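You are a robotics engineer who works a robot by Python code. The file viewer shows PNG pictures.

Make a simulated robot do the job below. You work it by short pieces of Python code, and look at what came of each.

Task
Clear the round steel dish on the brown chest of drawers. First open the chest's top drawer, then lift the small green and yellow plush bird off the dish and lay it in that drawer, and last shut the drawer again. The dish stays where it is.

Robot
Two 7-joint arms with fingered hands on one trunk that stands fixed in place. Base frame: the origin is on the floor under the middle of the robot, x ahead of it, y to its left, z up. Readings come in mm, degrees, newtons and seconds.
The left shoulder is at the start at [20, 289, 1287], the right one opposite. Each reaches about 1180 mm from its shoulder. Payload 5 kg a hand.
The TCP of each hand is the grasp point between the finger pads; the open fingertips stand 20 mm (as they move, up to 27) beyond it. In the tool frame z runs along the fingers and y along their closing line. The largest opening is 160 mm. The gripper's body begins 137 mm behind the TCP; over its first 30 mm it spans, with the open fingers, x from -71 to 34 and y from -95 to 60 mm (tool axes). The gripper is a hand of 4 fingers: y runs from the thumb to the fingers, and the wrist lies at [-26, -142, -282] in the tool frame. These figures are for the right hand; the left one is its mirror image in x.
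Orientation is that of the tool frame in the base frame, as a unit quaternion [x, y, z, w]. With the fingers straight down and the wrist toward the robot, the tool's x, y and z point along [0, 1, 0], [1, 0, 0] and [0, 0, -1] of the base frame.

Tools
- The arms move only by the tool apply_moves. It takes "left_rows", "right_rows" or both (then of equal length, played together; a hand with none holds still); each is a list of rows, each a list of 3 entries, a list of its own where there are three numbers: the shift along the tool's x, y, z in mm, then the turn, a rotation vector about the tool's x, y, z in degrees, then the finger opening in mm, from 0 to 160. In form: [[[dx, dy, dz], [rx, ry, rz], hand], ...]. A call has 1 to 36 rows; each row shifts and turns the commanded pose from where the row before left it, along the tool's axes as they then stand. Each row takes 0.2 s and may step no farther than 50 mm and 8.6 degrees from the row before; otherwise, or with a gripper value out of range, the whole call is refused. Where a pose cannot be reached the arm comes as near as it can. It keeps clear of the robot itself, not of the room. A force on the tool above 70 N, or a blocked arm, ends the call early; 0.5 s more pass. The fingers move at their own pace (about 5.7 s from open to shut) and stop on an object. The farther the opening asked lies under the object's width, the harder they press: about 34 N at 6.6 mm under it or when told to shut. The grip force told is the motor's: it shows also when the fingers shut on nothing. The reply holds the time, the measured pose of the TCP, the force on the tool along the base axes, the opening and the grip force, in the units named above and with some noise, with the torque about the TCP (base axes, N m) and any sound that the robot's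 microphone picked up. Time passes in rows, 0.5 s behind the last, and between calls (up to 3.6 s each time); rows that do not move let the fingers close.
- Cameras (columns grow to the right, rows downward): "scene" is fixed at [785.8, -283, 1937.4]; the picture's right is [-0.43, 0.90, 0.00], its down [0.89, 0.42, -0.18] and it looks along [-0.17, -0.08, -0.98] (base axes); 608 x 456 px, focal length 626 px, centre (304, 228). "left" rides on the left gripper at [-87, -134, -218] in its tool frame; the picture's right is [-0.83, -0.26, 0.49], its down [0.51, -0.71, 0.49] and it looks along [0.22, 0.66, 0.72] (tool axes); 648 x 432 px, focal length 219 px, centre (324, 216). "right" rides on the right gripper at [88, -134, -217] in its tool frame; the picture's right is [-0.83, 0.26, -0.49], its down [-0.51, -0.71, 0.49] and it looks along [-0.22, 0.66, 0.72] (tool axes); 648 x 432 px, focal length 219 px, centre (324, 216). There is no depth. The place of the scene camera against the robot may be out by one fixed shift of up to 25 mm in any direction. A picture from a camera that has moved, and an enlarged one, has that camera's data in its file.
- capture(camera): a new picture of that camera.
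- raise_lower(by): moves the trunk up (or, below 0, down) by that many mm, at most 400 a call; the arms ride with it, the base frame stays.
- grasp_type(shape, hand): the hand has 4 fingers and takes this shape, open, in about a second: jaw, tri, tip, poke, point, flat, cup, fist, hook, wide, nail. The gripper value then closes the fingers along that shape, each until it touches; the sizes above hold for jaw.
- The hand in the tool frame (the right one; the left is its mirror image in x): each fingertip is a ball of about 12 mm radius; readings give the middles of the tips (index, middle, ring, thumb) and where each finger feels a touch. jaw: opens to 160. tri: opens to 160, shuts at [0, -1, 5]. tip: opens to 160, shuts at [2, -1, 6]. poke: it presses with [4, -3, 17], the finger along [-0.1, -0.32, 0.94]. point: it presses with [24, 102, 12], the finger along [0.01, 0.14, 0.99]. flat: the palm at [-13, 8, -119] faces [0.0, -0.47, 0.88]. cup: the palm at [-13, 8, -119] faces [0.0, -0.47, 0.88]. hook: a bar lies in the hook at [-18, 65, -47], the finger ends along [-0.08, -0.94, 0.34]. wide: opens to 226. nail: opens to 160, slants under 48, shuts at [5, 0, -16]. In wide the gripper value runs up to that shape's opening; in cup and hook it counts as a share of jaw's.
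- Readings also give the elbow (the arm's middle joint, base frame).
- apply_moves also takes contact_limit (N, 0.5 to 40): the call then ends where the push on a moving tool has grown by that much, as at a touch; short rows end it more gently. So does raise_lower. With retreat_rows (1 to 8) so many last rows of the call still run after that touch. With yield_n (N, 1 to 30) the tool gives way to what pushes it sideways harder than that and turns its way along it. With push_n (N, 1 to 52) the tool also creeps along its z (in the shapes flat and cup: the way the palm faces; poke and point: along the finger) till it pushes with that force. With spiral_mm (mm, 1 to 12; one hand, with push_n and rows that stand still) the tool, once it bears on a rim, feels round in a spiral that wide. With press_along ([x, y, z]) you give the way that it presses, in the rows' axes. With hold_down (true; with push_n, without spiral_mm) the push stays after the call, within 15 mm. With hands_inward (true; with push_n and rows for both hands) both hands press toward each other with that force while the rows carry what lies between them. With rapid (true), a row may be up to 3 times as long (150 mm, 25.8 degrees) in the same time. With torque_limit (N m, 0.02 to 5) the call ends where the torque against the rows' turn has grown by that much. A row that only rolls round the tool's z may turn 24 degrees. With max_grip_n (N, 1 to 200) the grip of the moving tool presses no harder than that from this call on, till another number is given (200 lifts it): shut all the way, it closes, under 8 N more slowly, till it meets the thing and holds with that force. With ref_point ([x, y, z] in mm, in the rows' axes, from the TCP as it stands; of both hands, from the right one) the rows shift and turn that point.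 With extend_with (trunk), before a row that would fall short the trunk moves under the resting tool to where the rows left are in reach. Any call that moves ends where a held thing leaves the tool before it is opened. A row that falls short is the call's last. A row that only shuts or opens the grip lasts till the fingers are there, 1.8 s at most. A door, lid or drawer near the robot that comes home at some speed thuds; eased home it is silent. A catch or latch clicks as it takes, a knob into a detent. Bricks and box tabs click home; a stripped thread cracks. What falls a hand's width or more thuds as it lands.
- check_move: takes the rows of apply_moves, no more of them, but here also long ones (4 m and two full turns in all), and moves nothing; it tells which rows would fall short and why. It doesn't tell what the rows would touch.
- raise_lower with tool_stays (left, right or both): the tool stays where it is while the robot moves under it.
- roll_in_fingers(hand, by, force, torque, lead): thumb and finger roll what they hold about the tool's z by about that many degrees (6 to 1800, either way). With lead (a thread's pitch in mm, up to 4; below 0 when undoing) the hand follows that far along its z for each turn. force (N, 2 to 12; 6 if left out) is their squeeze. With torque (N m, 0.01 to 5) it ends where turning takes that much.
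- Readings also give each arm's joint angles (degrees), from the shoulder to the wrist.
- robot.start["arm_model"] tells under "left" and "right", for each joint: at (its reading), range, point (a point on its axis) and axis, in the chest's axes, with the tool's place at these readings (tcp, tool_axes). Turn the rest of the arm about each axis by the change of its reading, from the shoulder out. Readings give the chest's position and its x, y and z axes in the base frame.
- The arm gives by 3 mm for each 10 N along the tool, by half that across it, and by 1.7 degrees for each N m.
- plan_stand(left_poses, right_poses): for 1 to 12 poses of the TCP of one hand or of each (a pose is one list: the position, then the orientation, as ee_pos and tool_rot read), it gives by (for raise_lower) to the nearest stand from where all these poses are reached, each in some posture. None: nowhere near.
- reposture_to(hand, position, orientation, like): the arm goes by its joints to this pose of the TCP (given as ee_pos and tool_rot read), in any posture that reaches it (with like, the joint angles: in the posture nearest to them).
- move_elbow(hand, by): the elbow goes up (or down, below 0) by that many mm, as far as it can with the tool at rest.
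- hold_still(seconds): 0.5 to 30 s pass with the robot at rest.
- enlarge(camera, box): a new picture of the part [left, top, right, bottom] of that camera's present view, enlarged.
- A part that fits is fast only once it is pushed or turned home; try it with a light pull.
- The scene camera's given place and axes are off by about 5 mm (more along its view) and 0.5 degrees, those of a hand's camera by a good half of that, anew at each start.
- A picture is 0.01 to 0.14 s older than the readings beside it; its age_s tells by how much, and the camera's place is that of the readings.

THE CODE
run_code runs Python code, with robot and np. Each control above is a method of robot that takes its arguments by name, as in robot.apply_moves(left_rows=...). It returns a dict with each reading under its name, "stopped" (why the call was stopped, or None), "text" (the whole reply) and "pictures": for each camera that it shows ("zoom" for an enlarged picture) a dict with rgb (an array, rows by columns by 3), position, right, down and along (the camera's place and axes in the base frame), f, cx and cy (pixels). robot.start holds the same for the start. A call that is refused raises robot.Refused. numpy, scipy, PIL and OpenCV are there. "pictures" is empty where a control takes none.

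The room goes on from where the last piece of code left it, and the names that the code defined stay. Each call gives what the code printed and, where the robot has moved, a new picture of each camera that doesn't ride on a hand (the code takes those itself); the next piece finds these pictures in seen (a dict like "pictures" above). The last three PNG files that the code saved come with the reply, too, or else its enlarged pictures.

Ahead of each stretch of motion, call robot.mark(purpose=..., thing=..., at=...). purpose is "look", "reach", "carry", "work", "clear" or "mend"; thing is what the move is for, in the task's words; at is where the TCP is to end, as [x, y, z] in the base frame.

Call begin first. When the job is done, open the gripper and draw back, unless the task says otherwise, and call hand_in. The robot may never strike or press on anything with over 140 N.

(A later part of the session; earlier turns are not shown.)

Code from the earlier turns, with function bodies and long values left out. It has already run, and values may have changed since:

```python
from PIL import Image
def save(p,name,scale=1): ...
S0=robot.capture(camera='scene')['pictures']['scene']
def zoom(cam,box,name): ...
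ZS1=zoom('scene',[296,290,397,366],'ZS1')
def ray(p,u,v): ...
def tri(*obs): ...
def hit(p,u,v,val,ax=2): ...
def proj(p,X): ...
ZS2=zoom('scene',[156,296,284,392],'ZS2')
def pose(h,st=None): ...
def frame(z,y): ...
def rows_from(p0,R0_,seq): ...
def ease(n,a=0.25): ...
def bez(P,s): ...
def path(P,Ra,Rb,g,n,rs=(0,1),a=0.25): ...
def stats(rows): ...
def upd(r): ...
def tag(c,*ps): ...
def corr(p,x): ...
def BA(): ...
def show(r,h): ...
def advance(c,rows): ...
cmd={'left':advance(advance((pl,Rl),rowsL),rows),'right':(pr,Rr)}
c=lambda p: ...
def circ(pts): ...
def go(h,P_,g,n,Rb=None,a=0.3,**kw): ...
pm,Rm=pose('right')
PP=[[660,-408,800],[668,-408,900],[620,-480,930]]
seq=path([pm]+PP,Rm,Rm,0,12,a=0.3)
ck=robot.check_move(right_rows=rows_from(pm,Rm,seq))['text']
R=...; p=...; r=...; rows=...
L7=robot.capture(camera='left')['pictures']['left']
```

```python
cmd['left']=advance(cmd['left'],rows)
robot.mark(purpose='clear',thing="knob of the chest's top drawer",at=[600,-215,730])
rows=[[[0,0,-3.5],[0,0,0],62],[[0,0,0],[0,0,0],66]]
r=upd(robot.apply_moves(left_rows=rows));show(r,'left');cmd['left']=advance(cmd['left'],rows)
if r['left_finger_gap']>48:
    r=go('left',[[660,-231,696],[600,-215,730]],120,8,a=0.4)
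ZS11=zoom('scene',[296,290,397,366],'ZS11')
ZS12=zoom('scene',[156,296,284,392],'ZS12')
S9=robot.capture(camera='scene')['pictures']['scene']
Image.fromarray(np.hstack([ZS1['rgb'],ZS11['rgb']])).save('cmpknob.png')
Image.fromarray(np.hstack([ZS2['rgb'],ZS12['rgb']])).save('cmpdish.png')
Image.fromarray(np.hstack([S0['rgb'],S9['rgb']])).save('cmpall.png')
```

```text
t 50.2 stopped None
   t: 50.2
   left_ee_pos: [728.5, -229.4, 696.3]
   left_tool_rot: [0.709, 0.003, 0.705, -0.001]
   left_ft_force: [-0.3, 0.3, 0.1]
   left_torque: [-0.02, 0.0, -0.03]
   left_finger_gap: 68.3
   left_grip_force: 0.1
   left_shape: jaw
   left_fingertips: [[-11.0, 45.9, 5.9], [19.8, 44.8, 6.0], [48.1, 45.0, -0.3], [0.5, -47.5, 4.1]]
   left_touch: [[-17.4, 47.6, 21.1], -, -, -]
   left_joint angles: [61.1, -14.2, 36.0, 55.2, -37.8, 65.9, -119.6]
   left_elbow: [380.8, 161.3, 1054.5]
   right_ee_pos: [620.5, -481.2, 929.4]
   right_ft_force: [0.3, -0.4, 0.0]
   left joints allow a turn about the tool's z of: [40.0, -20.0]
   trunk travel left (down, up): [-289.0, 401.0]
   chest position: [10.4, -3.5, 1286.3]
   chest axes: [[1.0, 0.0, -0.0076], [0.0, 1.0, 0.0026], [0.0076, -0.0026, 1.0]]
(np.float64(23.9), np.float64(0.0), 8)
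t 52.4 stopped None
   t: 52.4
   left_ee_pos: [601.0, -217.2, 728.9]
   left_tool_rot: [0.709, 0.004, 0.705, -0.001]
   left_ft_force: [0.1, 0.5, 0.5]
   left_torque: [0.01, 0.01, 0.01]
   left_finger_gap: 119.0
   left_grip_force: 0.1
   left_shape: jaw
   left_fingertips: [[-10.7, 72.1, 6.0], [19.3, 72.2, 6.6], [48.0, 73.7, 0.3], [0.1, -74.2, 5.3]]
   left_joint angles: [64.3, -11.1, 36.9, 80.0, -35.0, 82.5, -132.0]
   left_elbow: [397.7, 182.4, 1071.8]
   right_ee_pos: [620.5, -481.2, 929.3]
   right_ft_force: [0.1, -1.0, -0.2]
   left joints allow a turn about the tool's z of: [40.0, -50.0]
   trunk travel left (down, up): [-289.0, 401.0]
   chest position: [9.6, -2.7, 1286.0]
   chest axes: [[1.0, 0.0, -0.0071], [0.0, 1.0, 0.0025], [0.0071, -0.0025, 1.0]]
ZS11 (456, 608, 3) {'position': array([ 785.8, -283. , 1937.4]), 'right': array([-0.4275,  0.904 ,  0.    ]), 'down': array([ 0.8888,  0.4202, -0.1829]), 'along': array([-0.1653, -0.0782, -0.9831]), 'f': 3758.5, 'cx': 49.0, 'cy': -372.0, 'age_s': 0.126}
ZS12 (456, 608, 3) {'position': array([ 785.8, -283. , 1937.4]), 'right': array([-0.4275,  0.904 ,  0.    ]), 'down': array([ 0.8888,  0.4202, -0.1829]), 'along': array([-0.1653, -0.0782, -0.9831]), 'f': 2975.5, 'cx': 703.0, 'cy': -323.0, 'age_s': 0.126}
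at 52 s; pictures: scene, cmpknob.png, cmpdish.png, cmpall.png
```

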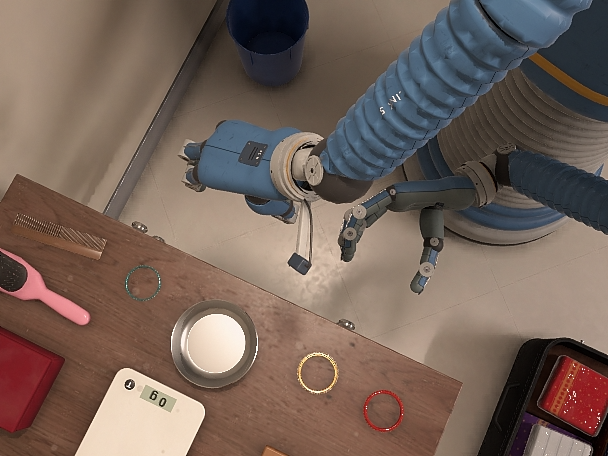

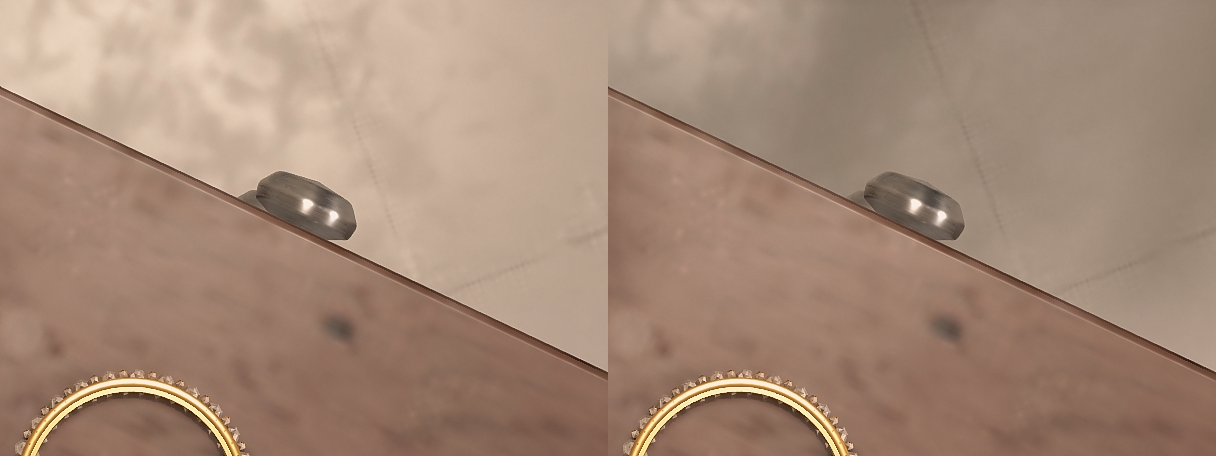

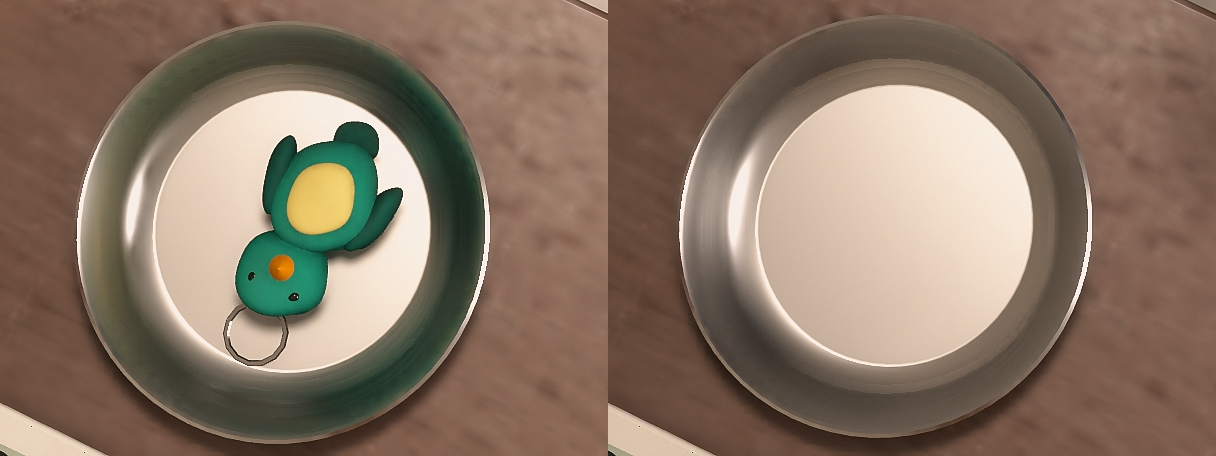

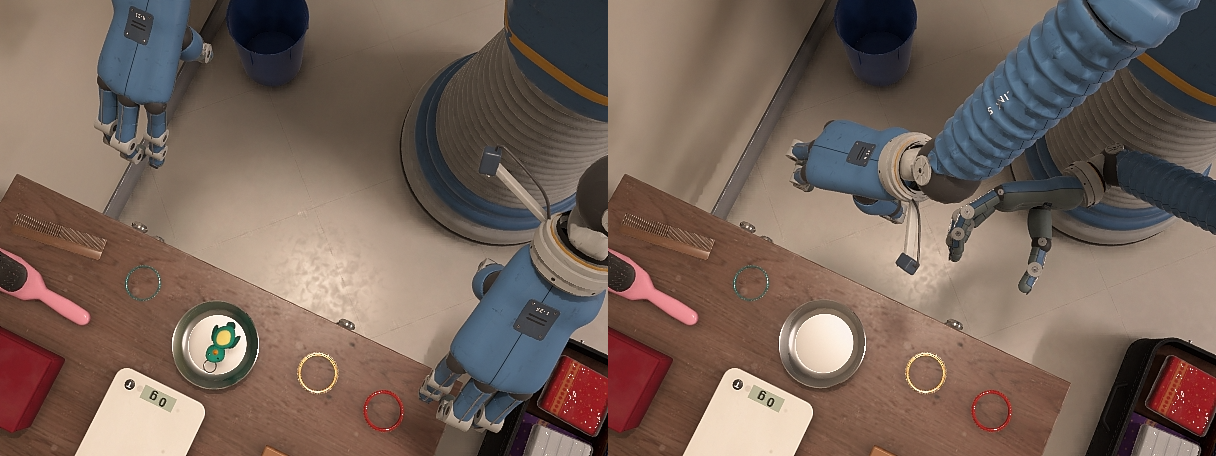

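Request:
hand_in()

```text
Handed in.
```

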